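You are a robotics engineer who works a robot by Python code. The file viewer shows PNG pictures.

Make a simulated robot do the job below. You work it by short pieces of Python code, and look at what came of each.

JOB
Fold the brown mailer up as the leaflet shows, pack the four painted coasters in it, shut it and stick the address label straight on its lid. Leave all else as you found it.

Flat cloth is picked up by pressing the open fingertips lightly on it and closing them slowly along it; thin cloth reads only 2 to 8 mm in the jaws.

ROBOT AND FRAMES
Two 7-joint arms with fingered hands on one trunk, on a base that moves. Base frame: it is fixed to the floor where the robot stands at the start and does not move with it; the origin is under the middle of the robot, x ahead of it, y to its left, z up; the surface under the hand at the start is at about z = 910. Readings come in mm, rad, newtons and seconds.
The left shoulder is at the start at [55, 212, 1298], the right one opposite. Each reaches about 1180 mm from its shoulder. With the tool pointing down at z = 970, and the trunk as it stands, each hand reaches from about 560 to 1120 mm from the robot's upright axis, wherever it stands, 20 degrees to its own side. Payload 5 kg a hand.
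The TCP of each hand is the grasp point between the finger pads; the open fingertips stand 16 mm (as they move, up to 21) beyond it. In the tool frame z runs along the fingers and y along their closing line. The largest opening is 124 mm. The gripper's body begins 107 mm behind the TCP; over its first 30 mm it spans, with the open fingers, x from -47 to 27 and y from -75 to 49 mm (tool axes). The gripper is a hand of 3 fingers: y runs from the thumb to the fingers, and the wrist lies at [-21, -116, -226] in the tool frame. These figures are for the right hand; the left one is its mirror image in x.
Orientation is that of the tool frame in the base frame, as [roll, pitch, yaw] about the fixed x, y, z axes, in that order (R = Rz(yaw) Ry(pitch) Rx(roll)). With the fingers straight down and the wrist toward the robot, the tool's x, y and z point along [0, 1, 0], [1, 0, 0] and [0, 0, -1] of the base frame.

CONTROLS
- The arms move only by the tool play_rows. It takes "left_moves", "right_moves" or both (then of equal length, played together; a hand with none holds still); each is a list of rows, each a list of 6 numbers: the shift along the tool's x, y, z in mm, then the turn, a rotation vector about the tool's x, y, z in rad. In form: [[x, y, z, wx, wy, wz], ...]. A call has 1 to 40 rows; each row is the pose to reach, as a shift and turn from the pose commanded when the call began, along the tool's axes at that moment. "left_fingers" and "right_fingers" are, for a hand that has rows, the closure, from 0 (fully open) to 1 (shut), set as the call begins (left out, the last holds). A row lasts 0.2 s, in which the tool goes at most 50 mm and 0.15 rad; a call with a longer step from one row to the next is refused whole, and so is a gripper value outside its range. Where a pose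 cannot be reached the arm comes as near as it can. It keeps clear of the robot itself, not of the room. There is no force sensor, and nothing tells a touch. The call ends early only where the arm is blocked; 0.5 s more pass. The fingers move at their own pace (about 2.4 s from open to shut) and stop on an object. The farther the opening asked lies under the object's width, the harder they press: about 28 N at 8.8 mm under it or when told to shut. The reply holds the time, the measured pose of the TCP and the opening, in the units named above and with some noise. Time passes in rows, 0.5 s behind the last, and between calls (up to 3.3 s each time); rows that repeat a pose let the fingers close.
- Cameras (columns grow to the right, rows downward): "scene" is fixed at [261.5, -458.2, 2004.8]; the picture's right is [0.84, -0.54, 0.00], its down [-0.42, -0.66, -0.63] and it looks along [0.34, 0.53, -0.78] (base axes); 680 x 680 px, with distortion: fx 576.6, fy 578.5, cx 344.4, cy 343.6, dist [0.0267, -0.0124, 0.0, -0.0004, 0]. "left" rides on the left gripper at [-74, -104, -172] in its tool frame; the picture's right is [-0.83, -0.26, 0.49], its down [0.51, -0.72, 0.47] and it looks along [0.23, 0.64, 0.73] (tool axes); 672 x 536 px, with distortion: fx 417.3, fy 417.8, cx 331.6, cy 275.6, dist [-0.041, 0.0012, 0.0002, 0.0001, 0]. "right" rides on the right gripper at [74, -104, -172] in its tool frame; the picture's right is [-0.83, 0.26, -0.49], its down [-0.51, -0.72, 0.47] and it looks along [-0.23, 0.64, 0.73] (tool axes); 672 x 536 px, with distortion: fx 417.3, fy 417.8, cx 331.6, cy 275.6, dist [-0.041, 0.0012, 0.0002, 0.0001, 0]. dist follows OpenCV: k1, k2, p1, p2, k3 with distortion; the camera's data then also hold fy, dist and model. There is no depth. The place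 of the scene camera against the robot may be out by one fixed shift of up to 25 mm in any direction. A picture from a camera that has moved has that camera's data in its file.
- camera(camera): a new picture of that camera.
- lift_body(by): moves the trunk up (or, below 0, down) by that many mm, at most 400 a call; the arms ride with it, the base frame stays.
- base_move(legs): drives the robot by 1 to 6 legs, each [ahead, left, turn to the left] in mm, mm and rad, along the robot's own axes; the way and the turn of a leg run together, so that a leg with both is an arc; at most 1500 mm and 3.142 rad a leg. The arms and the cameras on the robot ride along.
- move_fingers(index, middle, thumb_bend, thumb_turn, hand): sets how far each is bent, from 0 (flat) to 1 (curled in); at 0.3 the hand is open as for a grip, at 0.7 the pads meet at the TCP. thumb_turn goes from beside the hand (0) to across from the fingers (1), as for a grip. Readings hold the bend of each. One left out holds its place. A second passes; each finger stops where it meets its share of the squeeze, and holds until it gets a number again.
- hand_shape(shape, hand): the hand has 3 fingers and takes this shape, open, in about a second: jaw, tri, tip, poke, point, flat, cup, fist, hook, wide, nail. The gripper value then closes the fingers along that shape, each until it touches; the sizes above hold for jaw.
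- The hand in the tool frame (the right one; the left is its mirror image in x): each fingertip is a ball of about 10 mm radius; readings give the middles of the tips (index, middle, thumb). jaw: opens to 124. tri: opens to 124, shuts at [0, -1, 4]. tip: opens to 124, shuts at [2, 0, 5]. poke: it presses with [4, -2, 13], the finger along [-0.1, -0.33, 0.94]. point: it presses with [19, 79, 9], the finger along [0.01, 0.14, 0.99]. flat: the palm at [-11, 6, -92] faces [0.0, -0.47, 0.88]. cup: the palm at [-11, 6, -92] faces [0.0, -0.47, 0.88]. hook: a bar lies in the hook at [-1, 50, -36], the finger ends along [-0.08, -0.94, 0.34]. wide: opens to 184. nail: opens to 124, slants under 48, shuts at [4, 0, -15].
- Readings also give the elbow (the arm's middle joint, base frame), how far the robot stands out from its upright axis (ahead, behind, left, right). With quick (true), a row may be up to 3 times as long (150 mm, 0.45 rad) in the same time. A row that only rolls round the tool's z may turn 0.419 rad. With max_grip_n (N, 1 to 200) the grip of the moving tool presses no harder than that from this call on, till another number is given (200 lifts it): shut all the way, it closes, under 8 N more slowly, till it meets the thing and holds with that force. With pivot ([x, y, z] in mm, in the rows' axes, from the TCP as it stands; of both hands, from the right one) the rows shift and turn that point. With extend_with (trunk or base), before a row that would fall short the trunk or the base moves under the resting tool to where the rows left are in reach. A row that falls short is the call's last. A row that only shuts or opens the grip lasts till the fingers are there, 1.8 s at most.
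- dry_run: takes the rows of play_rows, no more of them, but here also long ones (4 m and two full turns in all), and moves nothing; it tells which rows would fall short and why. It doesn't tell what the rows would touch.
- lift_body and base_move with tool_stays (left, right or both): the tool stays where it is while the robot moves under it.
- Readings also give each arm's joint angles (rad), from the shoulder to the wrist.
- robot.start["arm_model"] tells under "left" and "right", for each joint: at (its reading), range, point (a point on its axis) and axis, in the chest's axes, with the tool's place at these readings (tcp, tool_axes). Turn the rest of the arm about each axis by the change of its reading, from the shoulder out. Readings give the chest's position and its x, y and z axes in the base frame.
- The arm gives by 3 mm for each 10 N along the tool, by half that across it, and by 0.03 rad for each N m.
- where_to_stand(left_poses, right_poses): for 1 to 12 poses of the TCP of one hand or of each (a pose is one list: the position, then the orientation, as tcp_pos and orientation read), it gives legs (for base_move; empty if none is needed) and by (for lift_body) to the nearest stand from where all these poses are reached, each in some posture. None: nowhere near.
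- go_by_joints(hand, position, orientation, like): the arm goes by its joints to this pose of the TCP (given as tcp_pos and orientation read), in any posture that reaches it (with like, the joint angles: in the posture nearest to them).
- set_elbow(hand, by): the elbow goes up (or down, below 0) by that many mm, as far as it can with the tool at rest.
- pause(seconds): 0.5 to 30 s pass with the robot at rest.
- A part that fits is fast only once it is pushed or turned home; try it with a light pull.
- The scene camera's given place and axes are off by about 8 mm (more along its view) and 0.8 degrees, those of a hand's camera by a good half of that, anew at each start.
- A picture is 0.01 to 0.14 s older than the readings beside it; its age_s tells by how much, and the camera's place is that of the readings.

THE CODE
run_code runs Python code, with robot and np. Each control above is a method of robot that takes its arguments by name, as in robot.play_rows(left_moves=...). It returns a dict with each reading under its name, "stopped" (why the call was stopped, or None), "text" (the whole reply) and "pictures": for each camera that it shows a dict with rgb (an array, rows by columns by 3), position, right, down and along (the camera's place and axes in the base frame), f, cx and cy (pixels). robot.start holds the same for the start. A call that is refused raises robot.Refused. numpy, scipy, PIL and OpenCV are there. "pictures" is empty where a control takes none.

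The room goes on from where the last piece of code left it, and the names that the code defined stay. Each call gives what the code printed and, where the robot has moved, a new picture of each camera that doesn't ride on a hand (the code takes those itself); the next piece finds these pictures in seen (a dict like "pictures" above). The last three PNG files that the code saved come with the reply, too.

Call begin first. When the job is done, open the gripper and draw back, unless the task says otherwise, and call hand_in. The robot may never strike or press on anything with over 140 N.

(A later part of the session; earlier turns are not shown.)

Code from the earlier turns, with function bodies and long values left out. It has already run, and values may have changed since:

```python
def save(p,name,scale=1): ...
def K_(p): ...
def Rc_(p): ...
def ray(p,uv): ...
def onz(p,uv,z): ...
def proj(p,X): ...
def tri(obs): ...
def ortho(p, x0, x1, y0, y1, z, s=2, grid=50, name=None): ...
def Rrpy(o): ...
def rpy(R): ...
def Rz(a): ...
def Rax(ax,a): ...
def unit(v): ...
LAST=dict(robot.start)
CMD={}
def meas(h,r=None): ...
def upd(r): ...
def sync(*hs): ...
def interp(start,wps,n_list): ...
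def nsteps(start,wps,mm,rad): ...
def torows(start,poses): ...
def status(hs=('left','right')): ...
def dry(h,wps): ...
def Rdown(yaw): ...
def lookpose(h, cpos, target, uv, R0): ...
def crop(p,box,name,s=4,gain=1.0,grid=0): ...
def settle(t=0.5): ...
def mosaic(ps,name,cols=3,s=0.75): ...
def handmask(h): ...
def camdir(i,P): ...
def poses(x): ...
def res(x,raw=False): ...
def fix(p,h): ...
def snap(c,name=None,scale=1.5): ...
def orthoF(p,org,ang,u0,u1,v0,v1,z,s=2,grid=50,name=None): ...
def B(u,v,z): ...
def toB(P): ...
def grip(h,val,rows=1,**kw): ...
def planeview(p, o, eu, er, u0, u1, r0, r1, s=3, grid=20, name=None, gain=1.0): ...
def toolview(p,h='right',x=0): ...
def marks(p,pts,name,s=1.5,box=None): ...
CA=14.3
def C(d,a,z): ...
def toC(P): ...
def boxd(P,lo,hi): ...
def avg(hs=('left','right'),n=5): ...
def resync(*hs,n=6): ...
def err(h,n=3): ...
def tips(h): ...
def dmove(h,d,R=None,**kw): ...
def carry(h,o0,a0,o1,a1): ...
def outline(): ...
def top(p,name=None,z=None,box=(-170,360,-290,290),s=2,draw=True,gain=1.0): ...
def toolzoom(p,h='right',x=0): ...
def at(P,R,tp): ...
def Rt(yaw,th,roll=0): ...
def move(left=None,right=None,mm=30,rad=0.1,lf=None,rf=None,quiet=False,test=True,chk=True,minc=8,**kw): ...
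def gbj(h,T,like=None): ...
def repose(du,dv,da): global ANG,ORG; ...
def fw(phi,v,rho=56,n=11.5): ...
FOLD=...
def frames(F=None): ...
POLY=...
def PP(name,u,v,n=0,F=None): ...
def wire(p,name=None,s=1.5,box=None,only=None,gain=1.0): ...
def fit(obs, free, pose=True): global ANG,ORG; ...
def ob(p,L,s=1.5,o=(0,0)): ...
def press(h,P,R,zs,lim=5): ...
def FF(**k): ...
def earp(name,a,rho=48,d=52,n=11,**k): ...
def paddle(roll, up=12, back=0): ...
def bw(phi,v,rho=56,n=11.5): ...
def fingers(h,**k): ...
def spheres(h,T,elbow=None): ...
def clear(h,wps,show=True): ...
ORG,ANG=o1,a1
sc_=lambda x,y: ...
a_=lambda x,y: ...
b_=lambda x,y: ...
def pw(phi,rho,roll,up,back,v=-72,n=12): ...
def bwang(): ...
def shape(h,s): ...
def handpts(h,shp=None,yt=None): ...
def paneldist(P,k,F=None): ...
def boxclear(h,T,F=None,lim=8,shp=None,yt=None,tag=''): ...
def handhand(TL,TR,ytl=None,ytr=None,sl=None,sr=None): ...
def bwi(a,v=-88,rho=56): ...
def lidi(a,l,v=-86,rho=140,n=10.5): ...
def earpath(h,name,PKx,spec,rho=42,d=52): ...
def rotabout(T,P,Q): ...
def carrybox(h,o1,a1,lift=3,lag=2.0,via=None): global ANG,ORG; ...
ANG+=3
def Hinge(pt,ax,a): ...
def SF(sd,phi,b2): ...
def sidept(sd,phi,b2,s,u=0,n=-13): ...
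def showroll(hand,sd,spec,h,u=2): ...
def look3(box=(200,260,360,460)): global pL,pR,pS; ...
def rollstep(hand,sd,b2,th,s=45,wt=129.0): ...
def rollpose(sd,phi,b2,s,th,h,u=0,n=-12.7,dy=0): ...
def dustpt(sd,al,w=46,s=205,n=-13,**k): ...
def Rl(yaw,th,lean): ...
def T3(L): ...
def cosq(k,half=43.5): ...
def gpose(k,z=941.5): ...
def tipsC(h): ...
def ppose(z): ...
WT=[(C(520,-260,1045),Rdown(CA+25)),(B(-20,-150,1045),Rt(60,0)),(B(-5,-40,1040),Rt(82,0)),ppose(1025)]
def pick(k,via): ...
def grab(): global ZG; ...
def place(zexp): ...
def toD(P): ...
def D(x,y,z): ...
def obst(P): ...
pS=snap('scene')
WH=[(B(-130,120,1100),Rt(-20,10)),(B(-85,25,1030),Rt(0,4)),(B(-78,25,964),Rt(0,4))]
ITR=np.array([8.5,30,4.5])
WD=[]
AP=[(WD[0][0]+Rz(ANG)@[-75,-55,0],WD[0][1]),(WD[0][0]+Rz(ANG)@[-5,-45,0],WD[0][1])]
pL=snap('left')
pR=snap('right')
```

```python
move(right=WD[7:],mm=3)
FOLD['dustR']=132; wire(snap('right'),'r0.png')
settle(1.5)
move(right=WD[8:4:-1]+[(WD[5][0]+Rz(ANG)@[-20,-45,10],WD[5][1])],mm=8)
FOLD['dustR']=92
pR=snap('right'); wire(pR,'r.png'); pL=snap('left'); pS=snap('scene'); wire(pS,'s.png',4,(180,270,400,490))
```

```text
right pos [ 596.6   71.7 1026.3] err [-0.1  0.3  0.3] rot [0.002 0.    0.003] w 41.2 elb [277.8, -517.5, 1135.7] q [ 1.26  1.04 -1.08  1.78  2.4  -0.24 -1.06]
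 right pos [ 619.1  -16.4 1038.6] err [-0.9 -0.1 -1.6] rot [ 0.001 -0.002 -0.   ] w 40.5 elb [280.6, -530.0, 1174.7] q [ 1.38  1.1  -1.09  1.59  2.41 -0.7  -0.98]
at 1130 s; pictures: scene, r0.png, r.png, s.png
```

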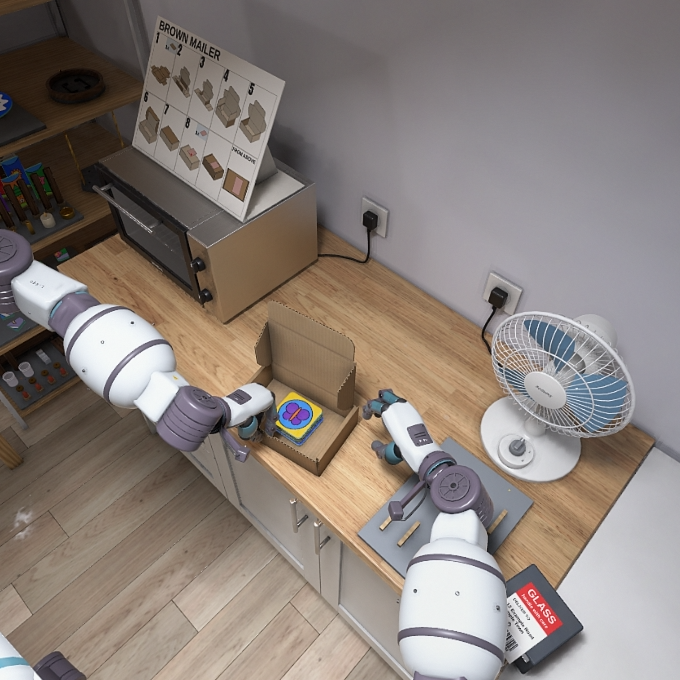

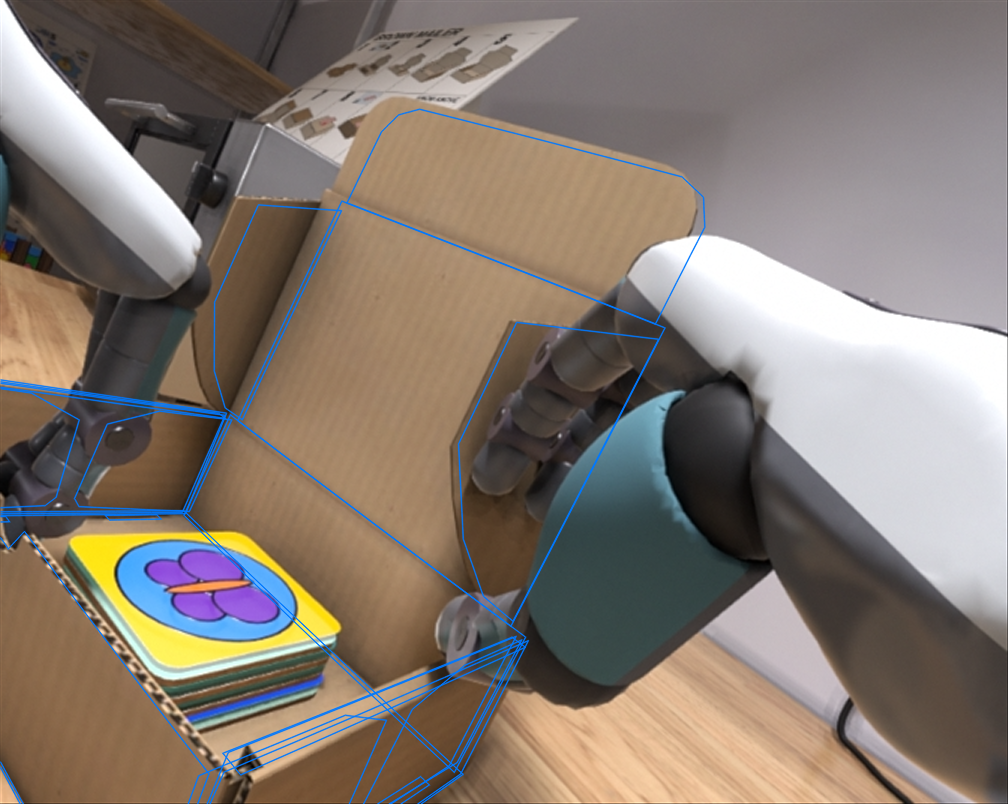

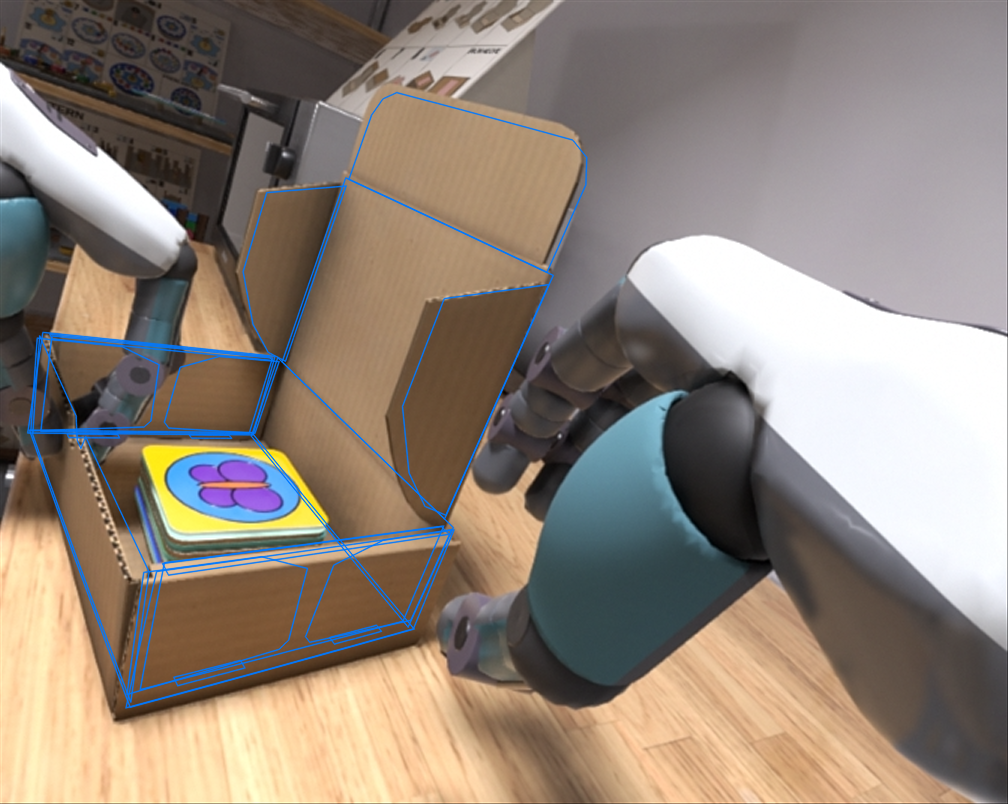

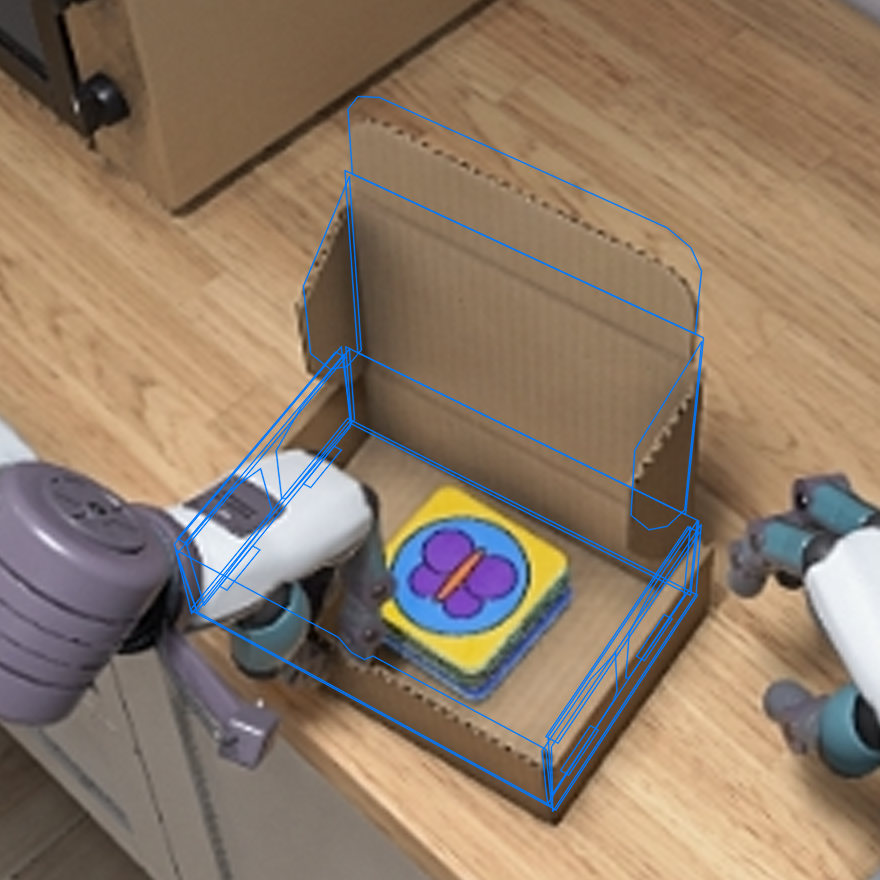

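```python
dmove('left',[0,0,3],mm=3,quiet=True); grip('left',0.68,rows=4)
move(left=[(B(-85,25,1030),Rt(0,4)),(B(-130,50,1090),Rt(-5,25))],mm=15)
move(right=[(B(-30,-230,1060),Rt(45,30))],mm=20)
pL=snap('left'); pR=snap('right'); pS=snap('scene')
wire(pL,'l.png'); wire(pR,'r.png'); crop(pS,(200,280,380,490),'s.png',4.5)
```

```text
grip 0.68 [[-7.9, 30.0, 4.8], [14.9, 30.6, 4.1], [-0.5, -29.9, 2.9]] [0.57, 0.57, 0.57, 1.0] 40.9 None
 left pos [ 387.6  138.3 1089. ] err [-1.2  0.8 -1. ] rot [-0.003 -0.    -0.001] w 40.9 elb [137.0, 513.1, 1334.8] q [ 2.06  0.49 -1.81  2.37  0.49 -1.76  1.92]
 right pos [ 607.   -64.  1057.5] err [ 0.4  1.  -2.5] rot [ 0.004  0.003 -0.003] w 40.5 elb [241.3, -585.0, 1219.2] q [ 1.41  1.25 -1.13  1.78  2.2  -0.54 -0.89]
at 1137 s; pictures: scene, l.png, r.png, s.png
```

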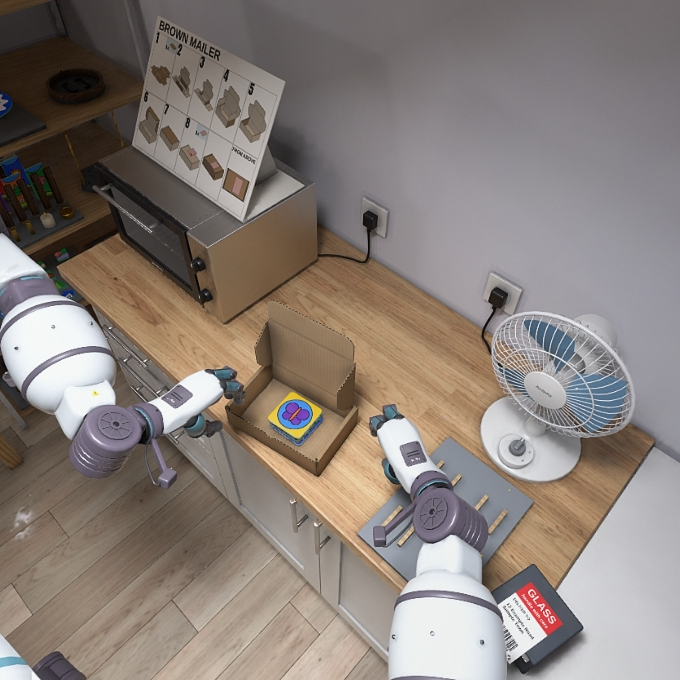

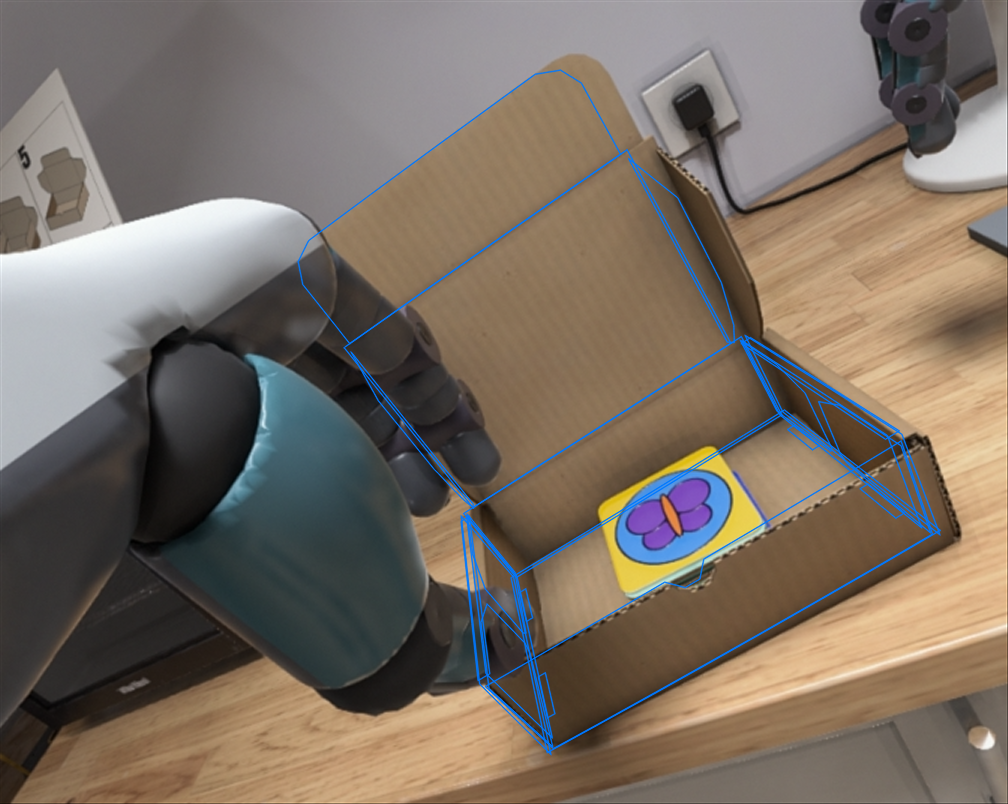

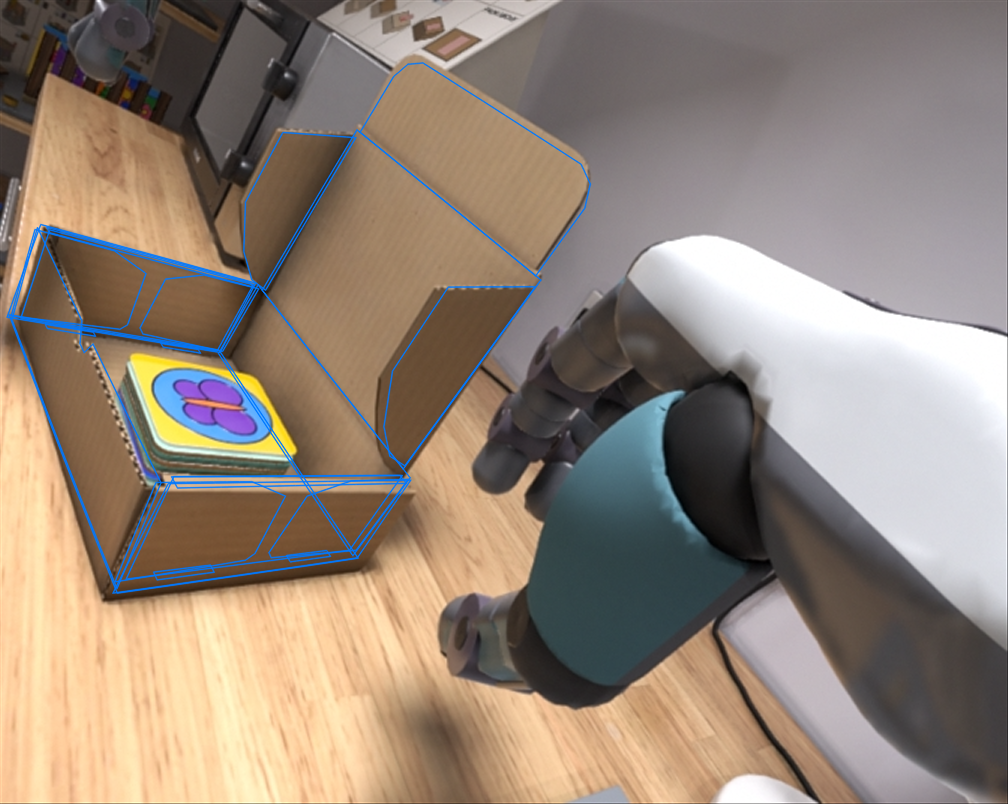

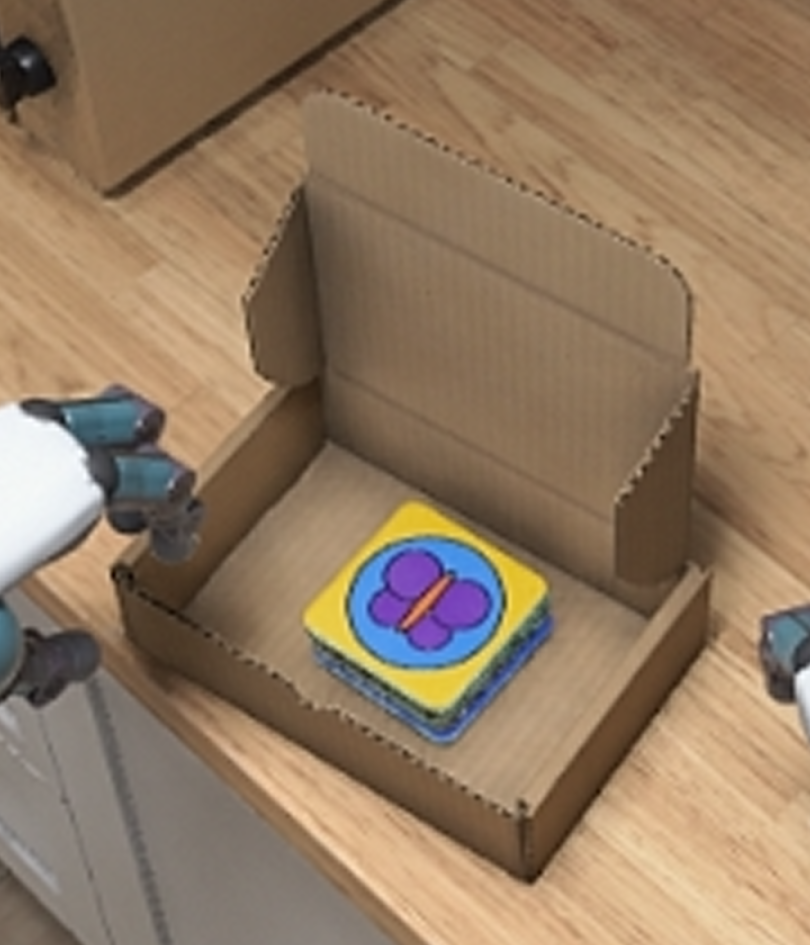

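```python
O=ob(pL,[((653,138),'lid',285,-104),((706,190),'dustR',258,-163),((757,284),'dustR',205,-162),((917,440),'front',-141,-112),((798,413),'base',74,-106),((697,588),'front',-135,0)])
O+=ob(pR,[((279,129),'dustL',258,163),((436,288),'dustR',258,-163),((358,127),'lid',285,104),((540,272),'lid',285,-104),((378,380),'dustR',205,-162),((241,203),'dustL',205,162),((222,353),'base',74,106)])
O+=ob(pS,[((245,302),'dustL',258,163),((618,505),'dustR',258,-163),((697,370),'lid',285,-104),((120,574),'front',-141,112),((522,815),'front',-141,-112),((328,438),'base',74,106)],4.5,(200,280))
fit(O,['front','back','lid','dustL','dustR'])
wire(pL,'l.png'); wire(pR,'r.png'); wire(pS,'s.png',4.5,(200,280,380,490))
```

```text
ORG [521.437 143.29    0.   ] C [540.673  10.056   0.   ] ANG 24.77 {'front': np.float64(92.0), 'back': np.float64(88.9), 'lid': np.float64(-1.4), 'dustL': np.float64(101.7), 'dustR': np.float64(89.1)} res [-1.5  1.1  1.7 -0.2 -3.3 -3.   1.3  4.  -2.1  3.5 -0.2 -5.3 -1.8  1.8 -0.5  1.  -2.2  1.7 -3.5  5.6 -0.5 -1.  -1.5  0.2  0.2  6.2  2.1 -1.1  1.  -0.8  0.7
  0.5 -1.1 -0.4 -0.8  0.  -0.4  2.1]
at 1137 s; pictures: l.png, r.png, s.png
```

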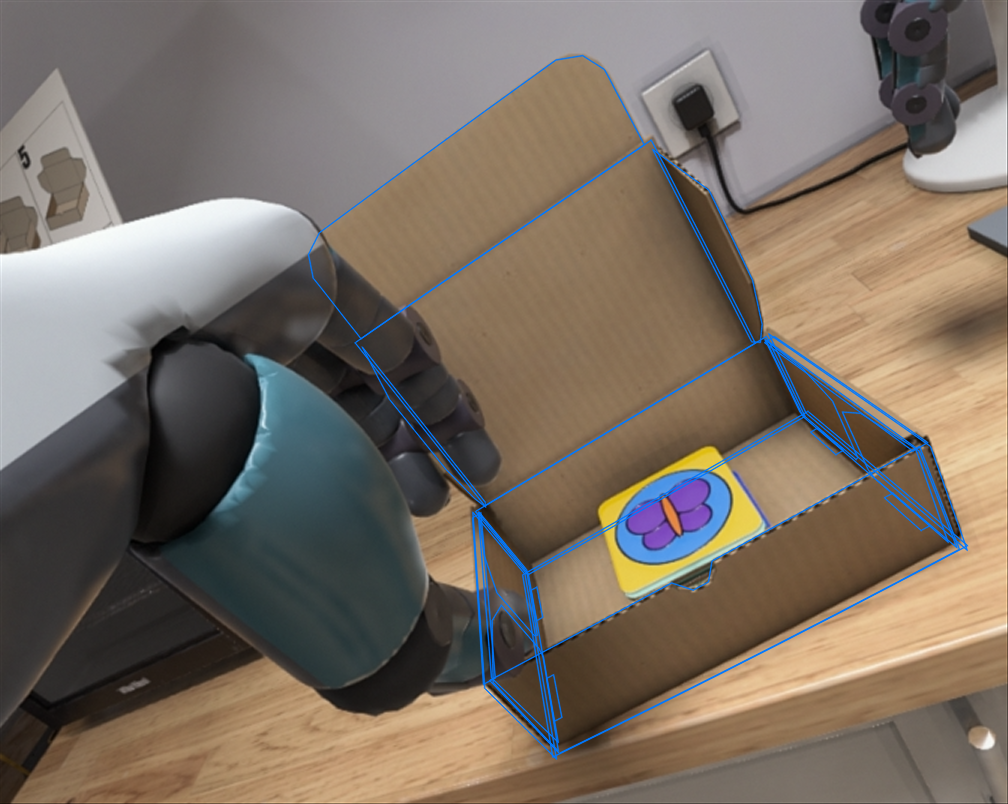

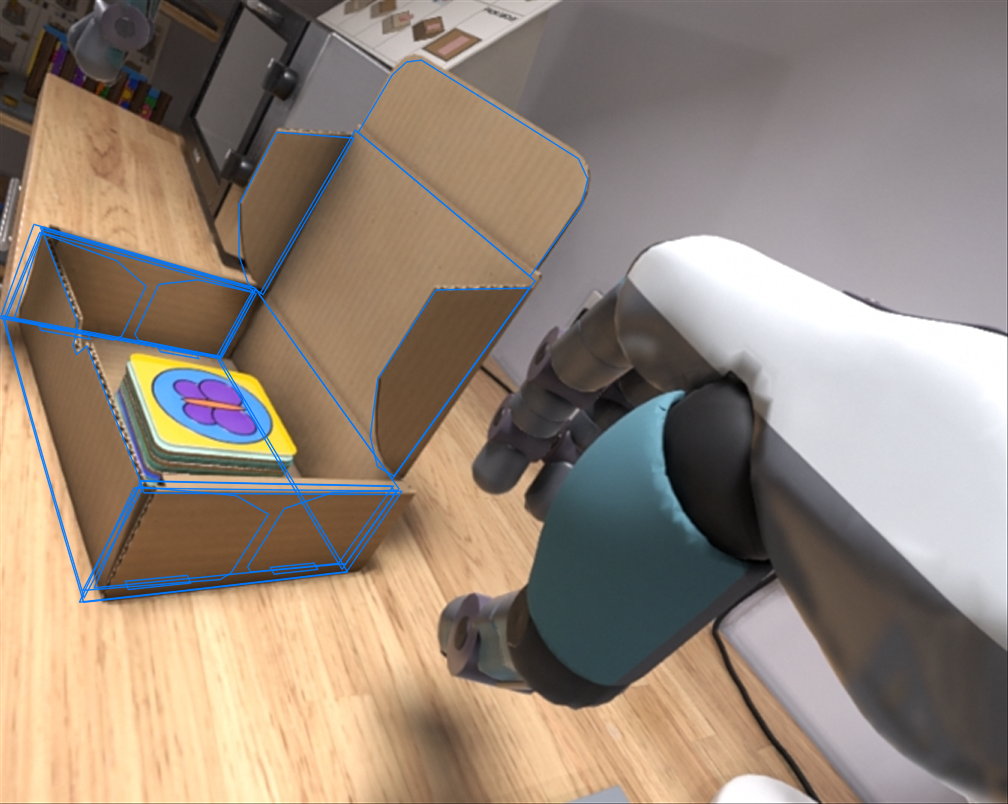

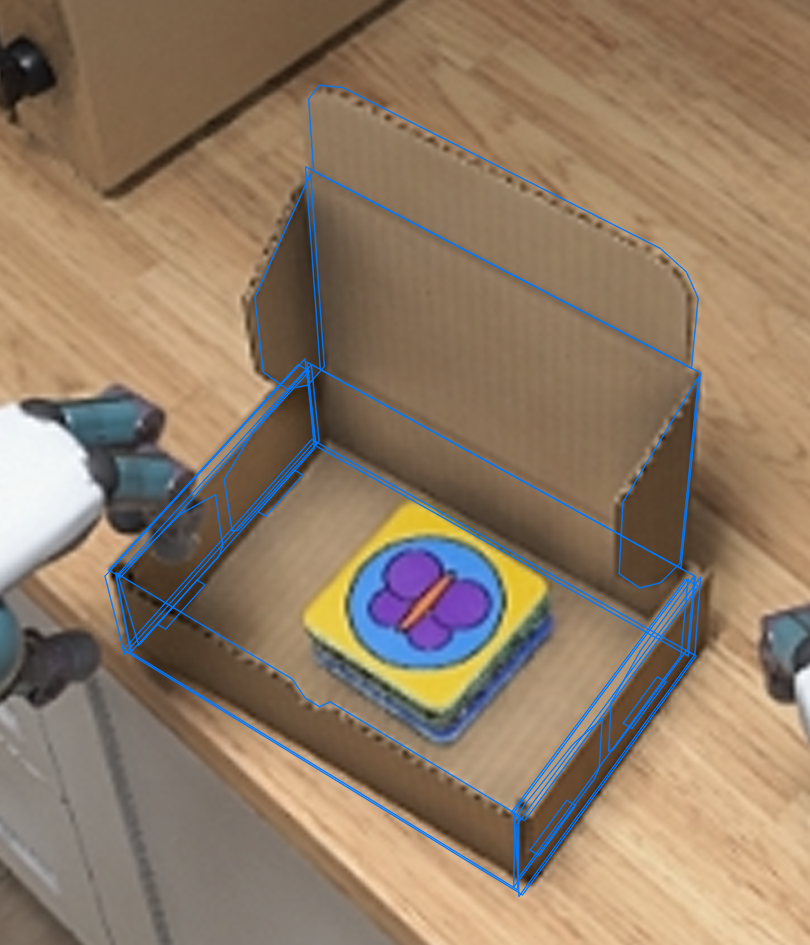

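```python
import inspect
status()
print(ORG,ANG,FOLD)
```

```text
left pos [ 388.3  137.7 1089.9] err [-0.5  0.2 -0.1] rot [-0.001  0.    -0.   ] w 40.9 elb [137.8, 510.6, 1337.2] q [ 2.06  0.49 -1.81  2.37  0.5  -1.76  1.92]
right pos [ 607.   -64.  1057.5] err [ 0.4  1.  -2.5] rot [ 0.004  0.003 -0.003] w 40.5 elb [241.3, -585.0, 1219.2] q [ 1.41  1.25 -1.13  1.78  2.2  -0.54 -0.89]
[521.437 143.29    0.   ] 24.766166654286515 {'front': np.float64(91.98821650343878), 'back': np.float64(88.87773268609449), 'lid': np.float64(-1.3800002758183028), 'tuck': 0, 'dustL': np.float64(101.74978645172543), 'dustR': np.float64(89.0579052620942), 'earFL': 90, 'earFR': 90, 'earBL': 90, 'earBR': 90, 'sideL': 90, 'sideR': 90, 'brL': 90.0, 'brR': 90.0, 'inL': 90.0, 'inR': 90.0}
at 1137 s; pictures: none, as the robot has not moved
```

```python
repose(4,0,0); FOLD['front']=86.5; FOLD['back']=87.5; FOLD['lid']=0
look3((180,270,400,490))
print(POLY)
```

```text
ORG [525.069 144.966   0.   ] [544.607  10.783   0.   ] ANG 24.766166654286515
{'base': [(-74, -115.5), (-74, 115.5), (74, 115.5), (74, -115.5)], 'front': [(-74, -112), (-141, -112), (-141, -10.5), (-131, -4), (-131, 4), (-141, 10.5), (-141, 112), (-74, 112)], 'back': [(74, -112), (142.5, -112), (142.5, 112), (74, 112)], 'lid': [(142.5, -104), (285, -104), (285, 104), (142.5, 104)], 'tuck': [(285, -99.5), (330, -99.5), (342, -93), (348, -80), (348, 80), (342, 93), (330, 99.5), (285, 99.5)], 'dustL': [(144, 104), (150, 122), (170, 142), (205, 162), (258, 163), (280, 104)], 'earFL': [(-77.5, 112), (-77.5, 178), (-82, 182), (-125, 182), (-137, 158), (-140, 112)], 'earBL': [(77.5, 112), (77.5, 178), (82, 182), (125, 182), (137, 158), (140, 112)], 'sideL': [(-75, 115.5), (-75, 184), (75, 184), (75, 115.5)], 'brL': [(-71, 184), (-71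, 191), (71, 191), (71, 184)], 'inL': [(-71, 191), (-69, 256), (69, 256), (71, 191)], 'dustR': [(144, -104), (150, -122), (170, -142), (205, -162), (258, -163), (280, -104)], 'earFR': [(-77.5, -112), (-77.5, -178), (-82, -182), (-125, -182), (-137, -158), (-140, -112)], 'earBR': [(77.5, -112), (77.5, -178), (82, -182), (125, -182), (137, -158), (140, -112)], 'sideR': [(-75, -115.5), (-75, -184), (75, -184), (75, -115.5)], 'brR': [(-71, -184), (-71, -191), (71, -191), (71, -184)], 'inR': [(-71, -191), (-69, -256), (69, -256), (71, -191)]}
at 1137 s; pictures: l.png, r.png, s.png
```

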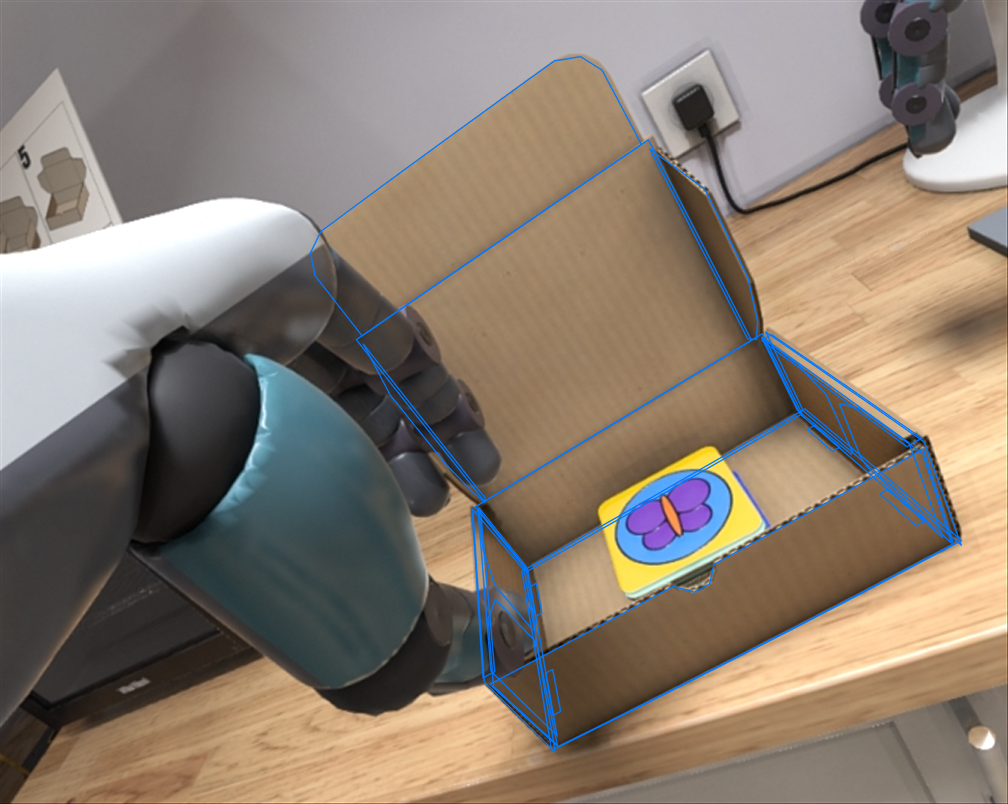

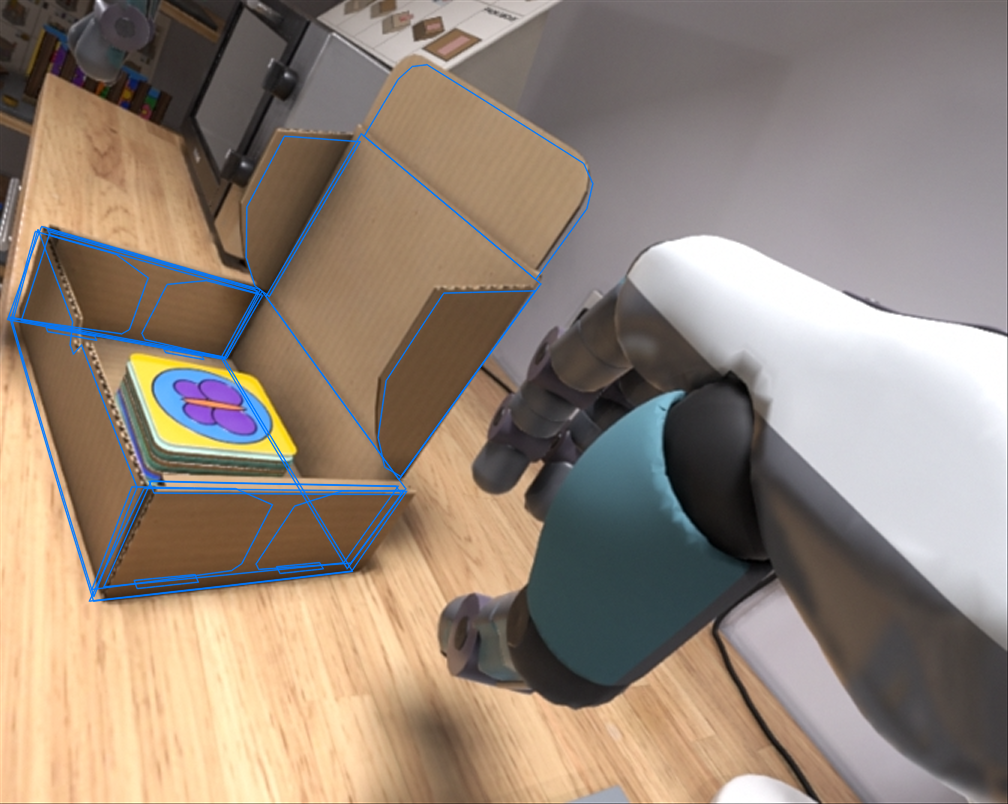

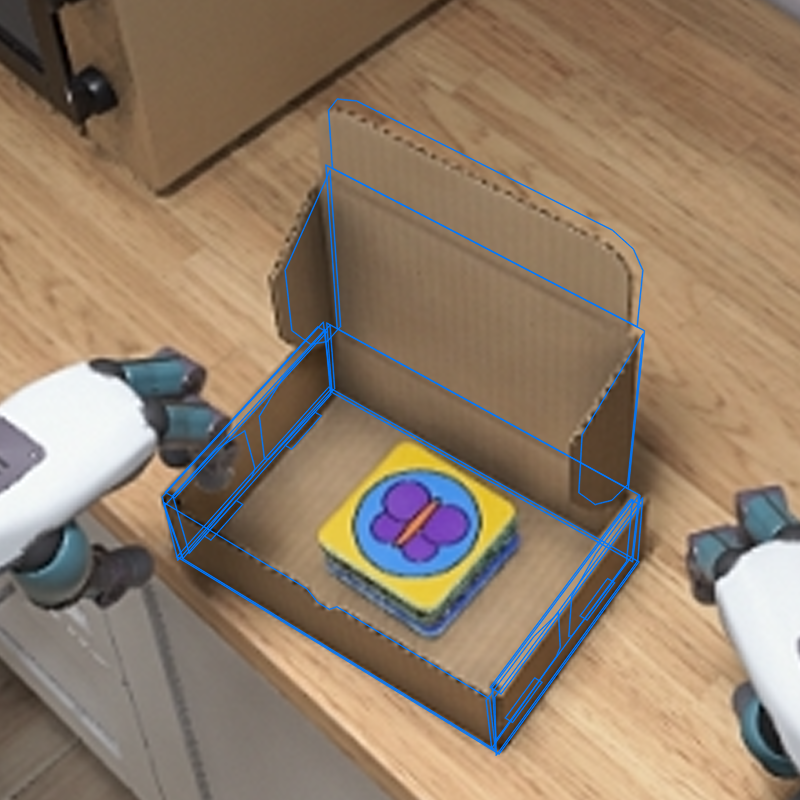

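```python
wire(pR,'a.png',3,(150,20,420,230),only=['lid','tuck','back'])
wire(pL,'b.png',3,(200,20,540,260),only=['lid','tuck','back'])
crop(pR,(150,20,420,230),'c.png',3)
```

```text
at 1137 s; pictures: a.png, b.png, c.png
```

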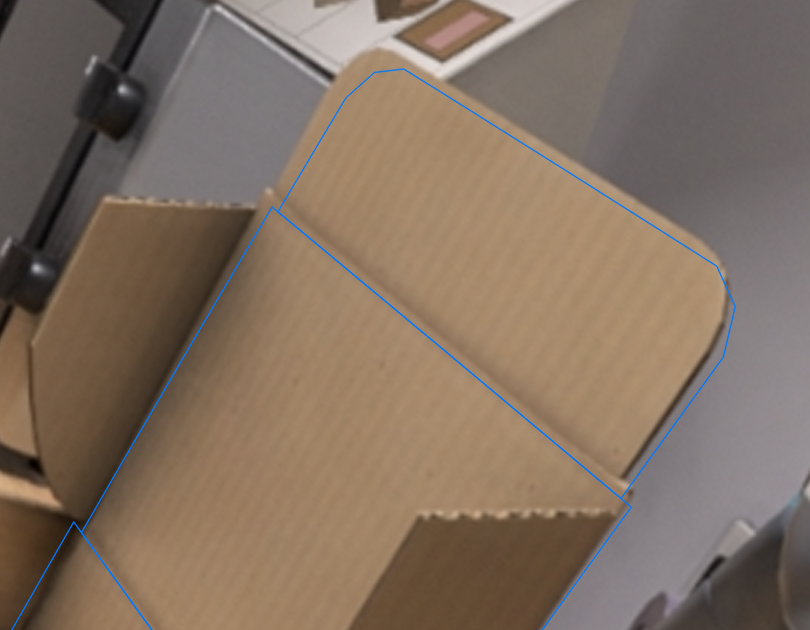

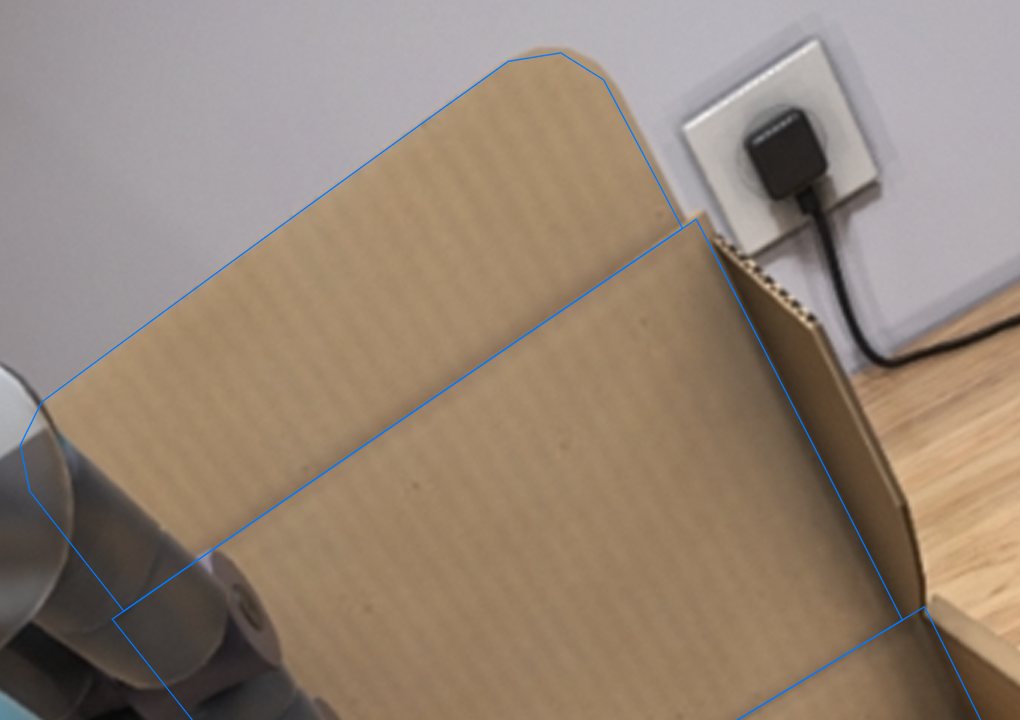

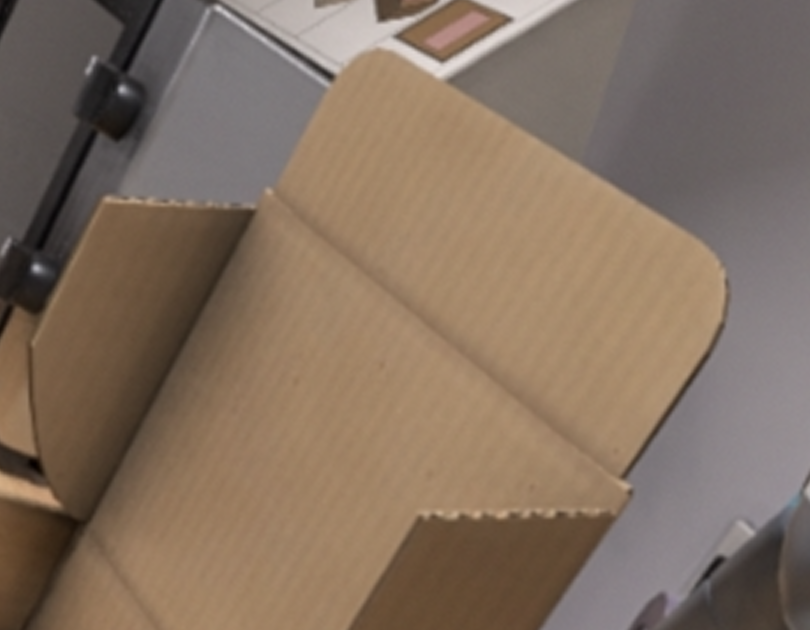

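```python
X=tri([(pR,np.array([630,487])/3+[150,20]),(pL,np.array([706,213])/3+[200,20])])
print(X, toB(X[0] if isinstance(X,tuple) else X), toB(PP('lid',285,-104)))
print(toB(PP('lid',142.5,-104)))
obs=ob(pR,[((630,487),'lid',285,-104),((269,190),'lid',285,104)],3,(150,20))+ob(pL,[((706,213),'lid',285,-104)],3,(200,20))
fit(obs,['lid'],pose=False)
for a in (0,30,60,90,100):
    print(a,toB(PP('tuck',333,0,0,FF(tuck=a))))
```

```text
(array([ 636.739,   80.424, 1125.524]), [np.float64(1.8448469116533095), np.float64(1.8448469116536832)]) [  74.361 -105.386 1125.524] [  81.855 -104.    1122.508]
[  75.639 -104.     980.144]
ORG [525.069 144.966   0.   ] C [544.607  10.783   0.   ] ANG 24.77 {'lid': np.float64(1.9)} res [-2.8  4.9 -2.4  3.5 -1.8  2. ]
0 [  77.726    0.    1170.588]
30 [  53.831    0.    1163.744]
60 [  36.559    0.    1145.869]
90 [  30.538    0.    1121.753]
100 [  31.411    0.    1113.428]
at 1137 s; pictures: none, as the robot has not moved
```

```python
FOLD['lid']=2.5
CR=np.array([75.5,1124.])
def tk(al,th,s=48,v=0,cr=CR):
    a=np.radians(al); return at(B(cr[0]-s*np.sin(a),v,cr[1]+s*np.cos(a)),Rt(0,th),(0,0,4.5))
TH=lambda al: np.interp(al,[0,20,55,100],[20,40,58,86])
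arc=[tk(a,TH(a)) for a in range(0,101,10)]
pre=[(B(-110,20,1215),Rt(0,20)), tk(0,20,s=95)]
print(dry('left',pre+arc))
print(clear('left',pre+arc))
for a in (0,50,100): boxclear('left',tk(a,TH(a)),FF(tuck=a),lim=10,yt=11.5,tag=a)
print(handhand(arc[0],CMD['right']),handhand(arc[-1],CMD['right']))
```

```text
15 every row is in reach
left fingertips at the last pose, as now bent (base frame): [[556.0, 151.0, 1146.0], [547.0, 172.0, 1146.0], [547.0, 155.0, 1086.0]]
{'stopped': None, 'text': 'every row is in reach\nleft fingertips at the last pose, as now bent (base frame): [[556.0, 151.0, 1146.0], [547.0, 172.0, 1146.0], [547.0, 155.0, 1086.0]]', 'every row is in reach': '', 'left fingertips at the last pose, as now bent (base frame)': [[556.0, 151.0, 1146.0], [547.0, 172.0, 1146.0], [547.0, 155.0, 1086.0]], 'pictures': {}}
clear left {'oven': (246, 10), 'leaf': (286, 14), 'fan': (287, 13), 'counter': (77, 0), 'mat': (151, 1), 'wall': (379, 13), 'disp': (376, 1), 'other': 163} (163, 6, 13)
{'oven': (246, 10), 'leaf': (286, 14), 'fan': (287, 13), 'counter': (77, 0), 'mat': (151, 1), 'wall': (379, 13), 'disp': (376, 1), 'other': 163}
0 [('tuck', 'tipI', -2), ('tuck', 'tipM', -2)]
50 [('tuck', 'tipT', 0), ('tuck', 'tipI', 0)]
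100 [('tuck', 'tipT', -2), ('tuck', 'tipM', 1)]
(169, 'cam', 'mcpI') (166, 'dipI', 'pipI')
at 1137 s; pictures: scene
```

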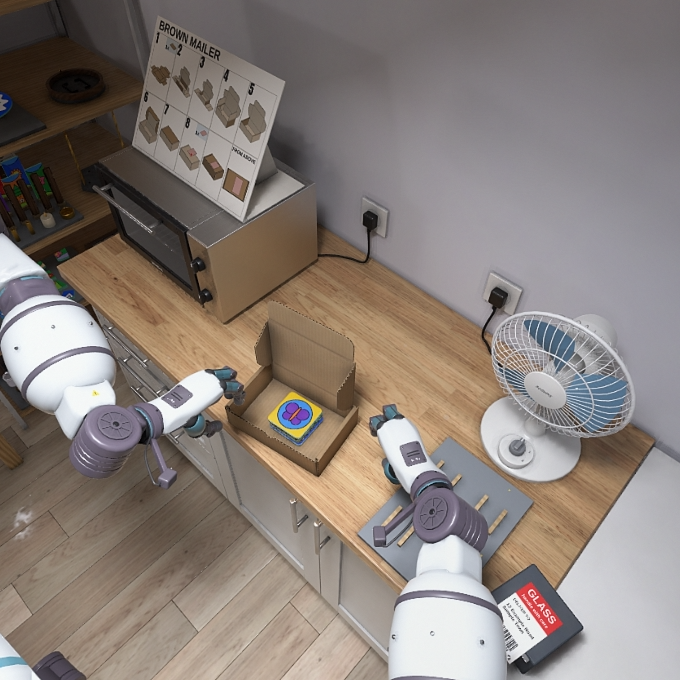

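```python
move(left=pre)
move(left=tk(0,20),mm=12)
look3((180,230,420,470))
```

```text
left pos [ 594.3  177.4 1222.1] err [ 2.1  1.5 -1.1] rot [-0.     0.003 -0.001] w 40.8 elb [157.9, 476.1, 1392.4] q [ 2.16  0.41 -1.62  1.78  0.78 -1.47  1.51]
 left pos [ 593.1  177.3 1177.5] err [0.9 1.4 1.3] rot [-0.001 -0.001 -0.003] w 40.8 elb [160.8, 479.9, 1371.4] q [ 2.11  0.41 -1.66  1.81  0.72 -1.46  1.56]
at 1141 s; pictures: scene, l.png, r.png, s.png
```

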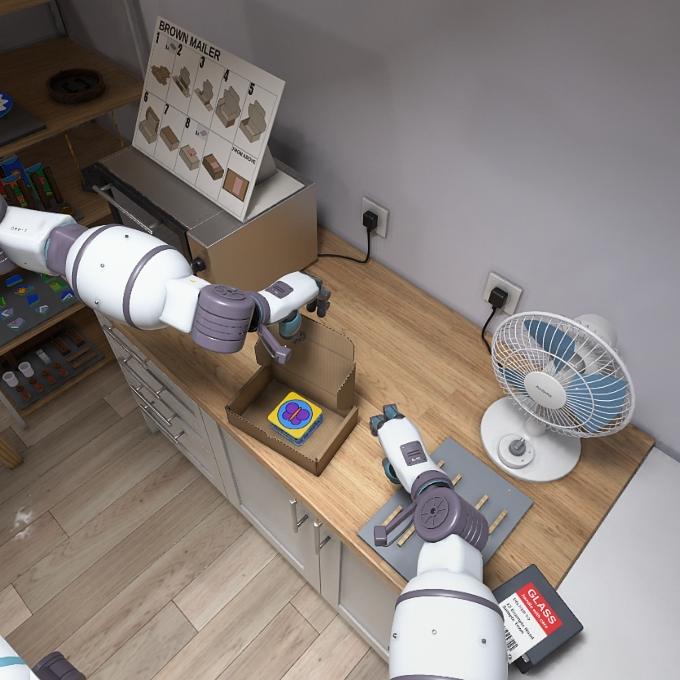

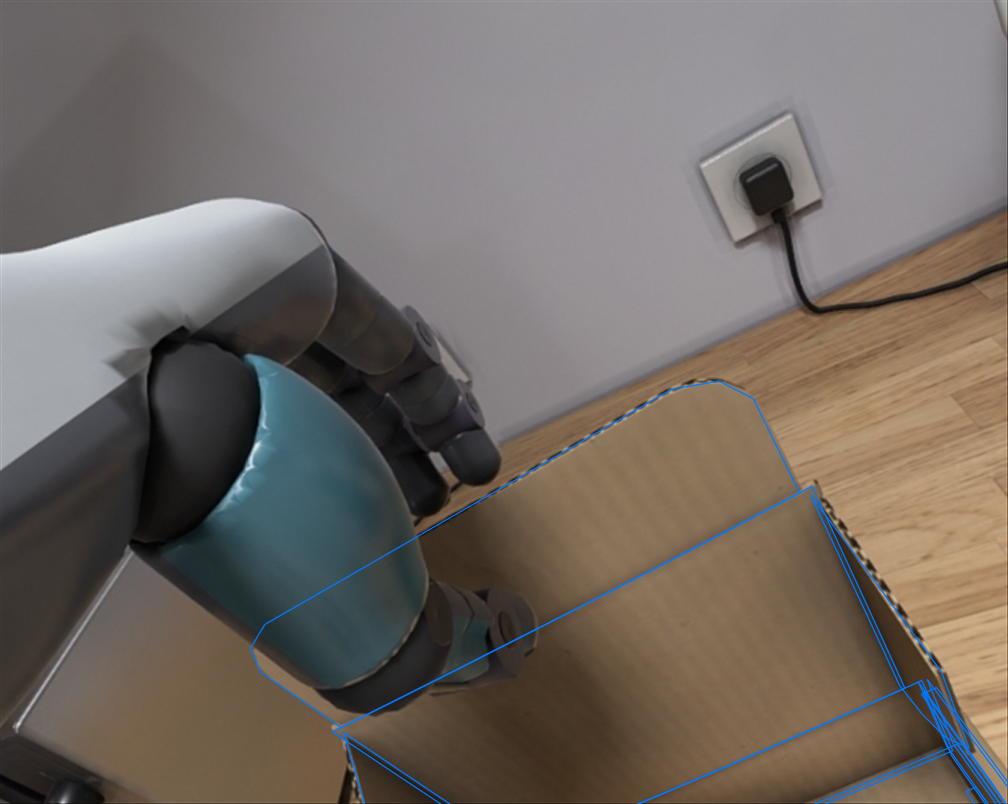

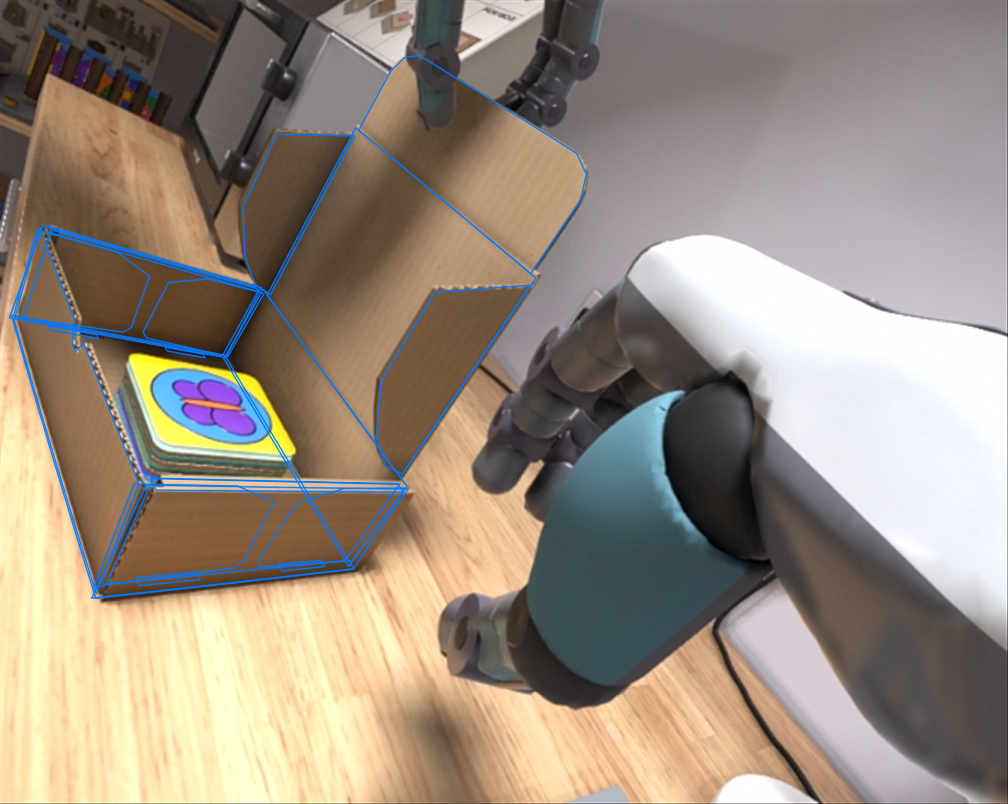

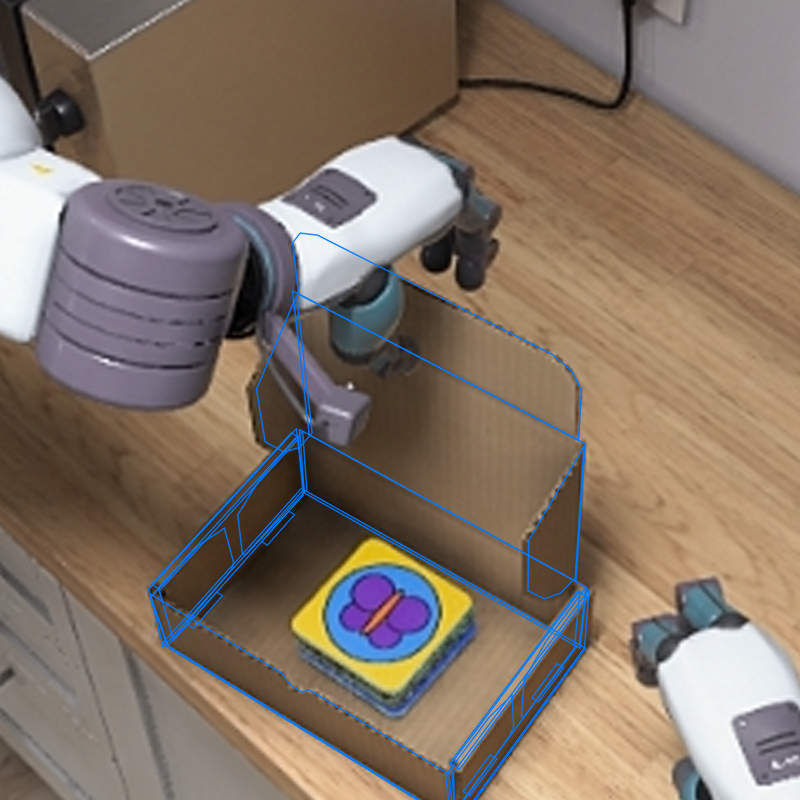

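```python
grip('left',1.0,3,max_grip_n=25)
for a in (10,20,30):
    move(left=tk(a,TH(a)),mm=6,rad=0.06,quiet=True); e,er,t=err('left',2); print(a,(Rz(ANG).T@e).round(1),er.round(3),LAST['left_gripper_width'])
FOLD['tuck']=30
look3((180,230,420,470))
```

```text
grip 1.0 [[-9.4, 6.8, 4.0], [14.5, 7.7, 3.9], [0.6, -11.6, 3.1]] [0.71, 0.71, 0.69, 1.0] 1.6 None
10 [-0.7 -0.3  0.6] [-0.003  0.002 -0.002] 1.2
20 [-0.5 -1.   1.4] [-0.004  0.003 -0.002] 1.6
30 [-1.1 -0.5  3.8] [-0.003 -0.001 -0.   ] 1.2
at 1150 s; pictures: scene, l.png, r.png, s.png
```

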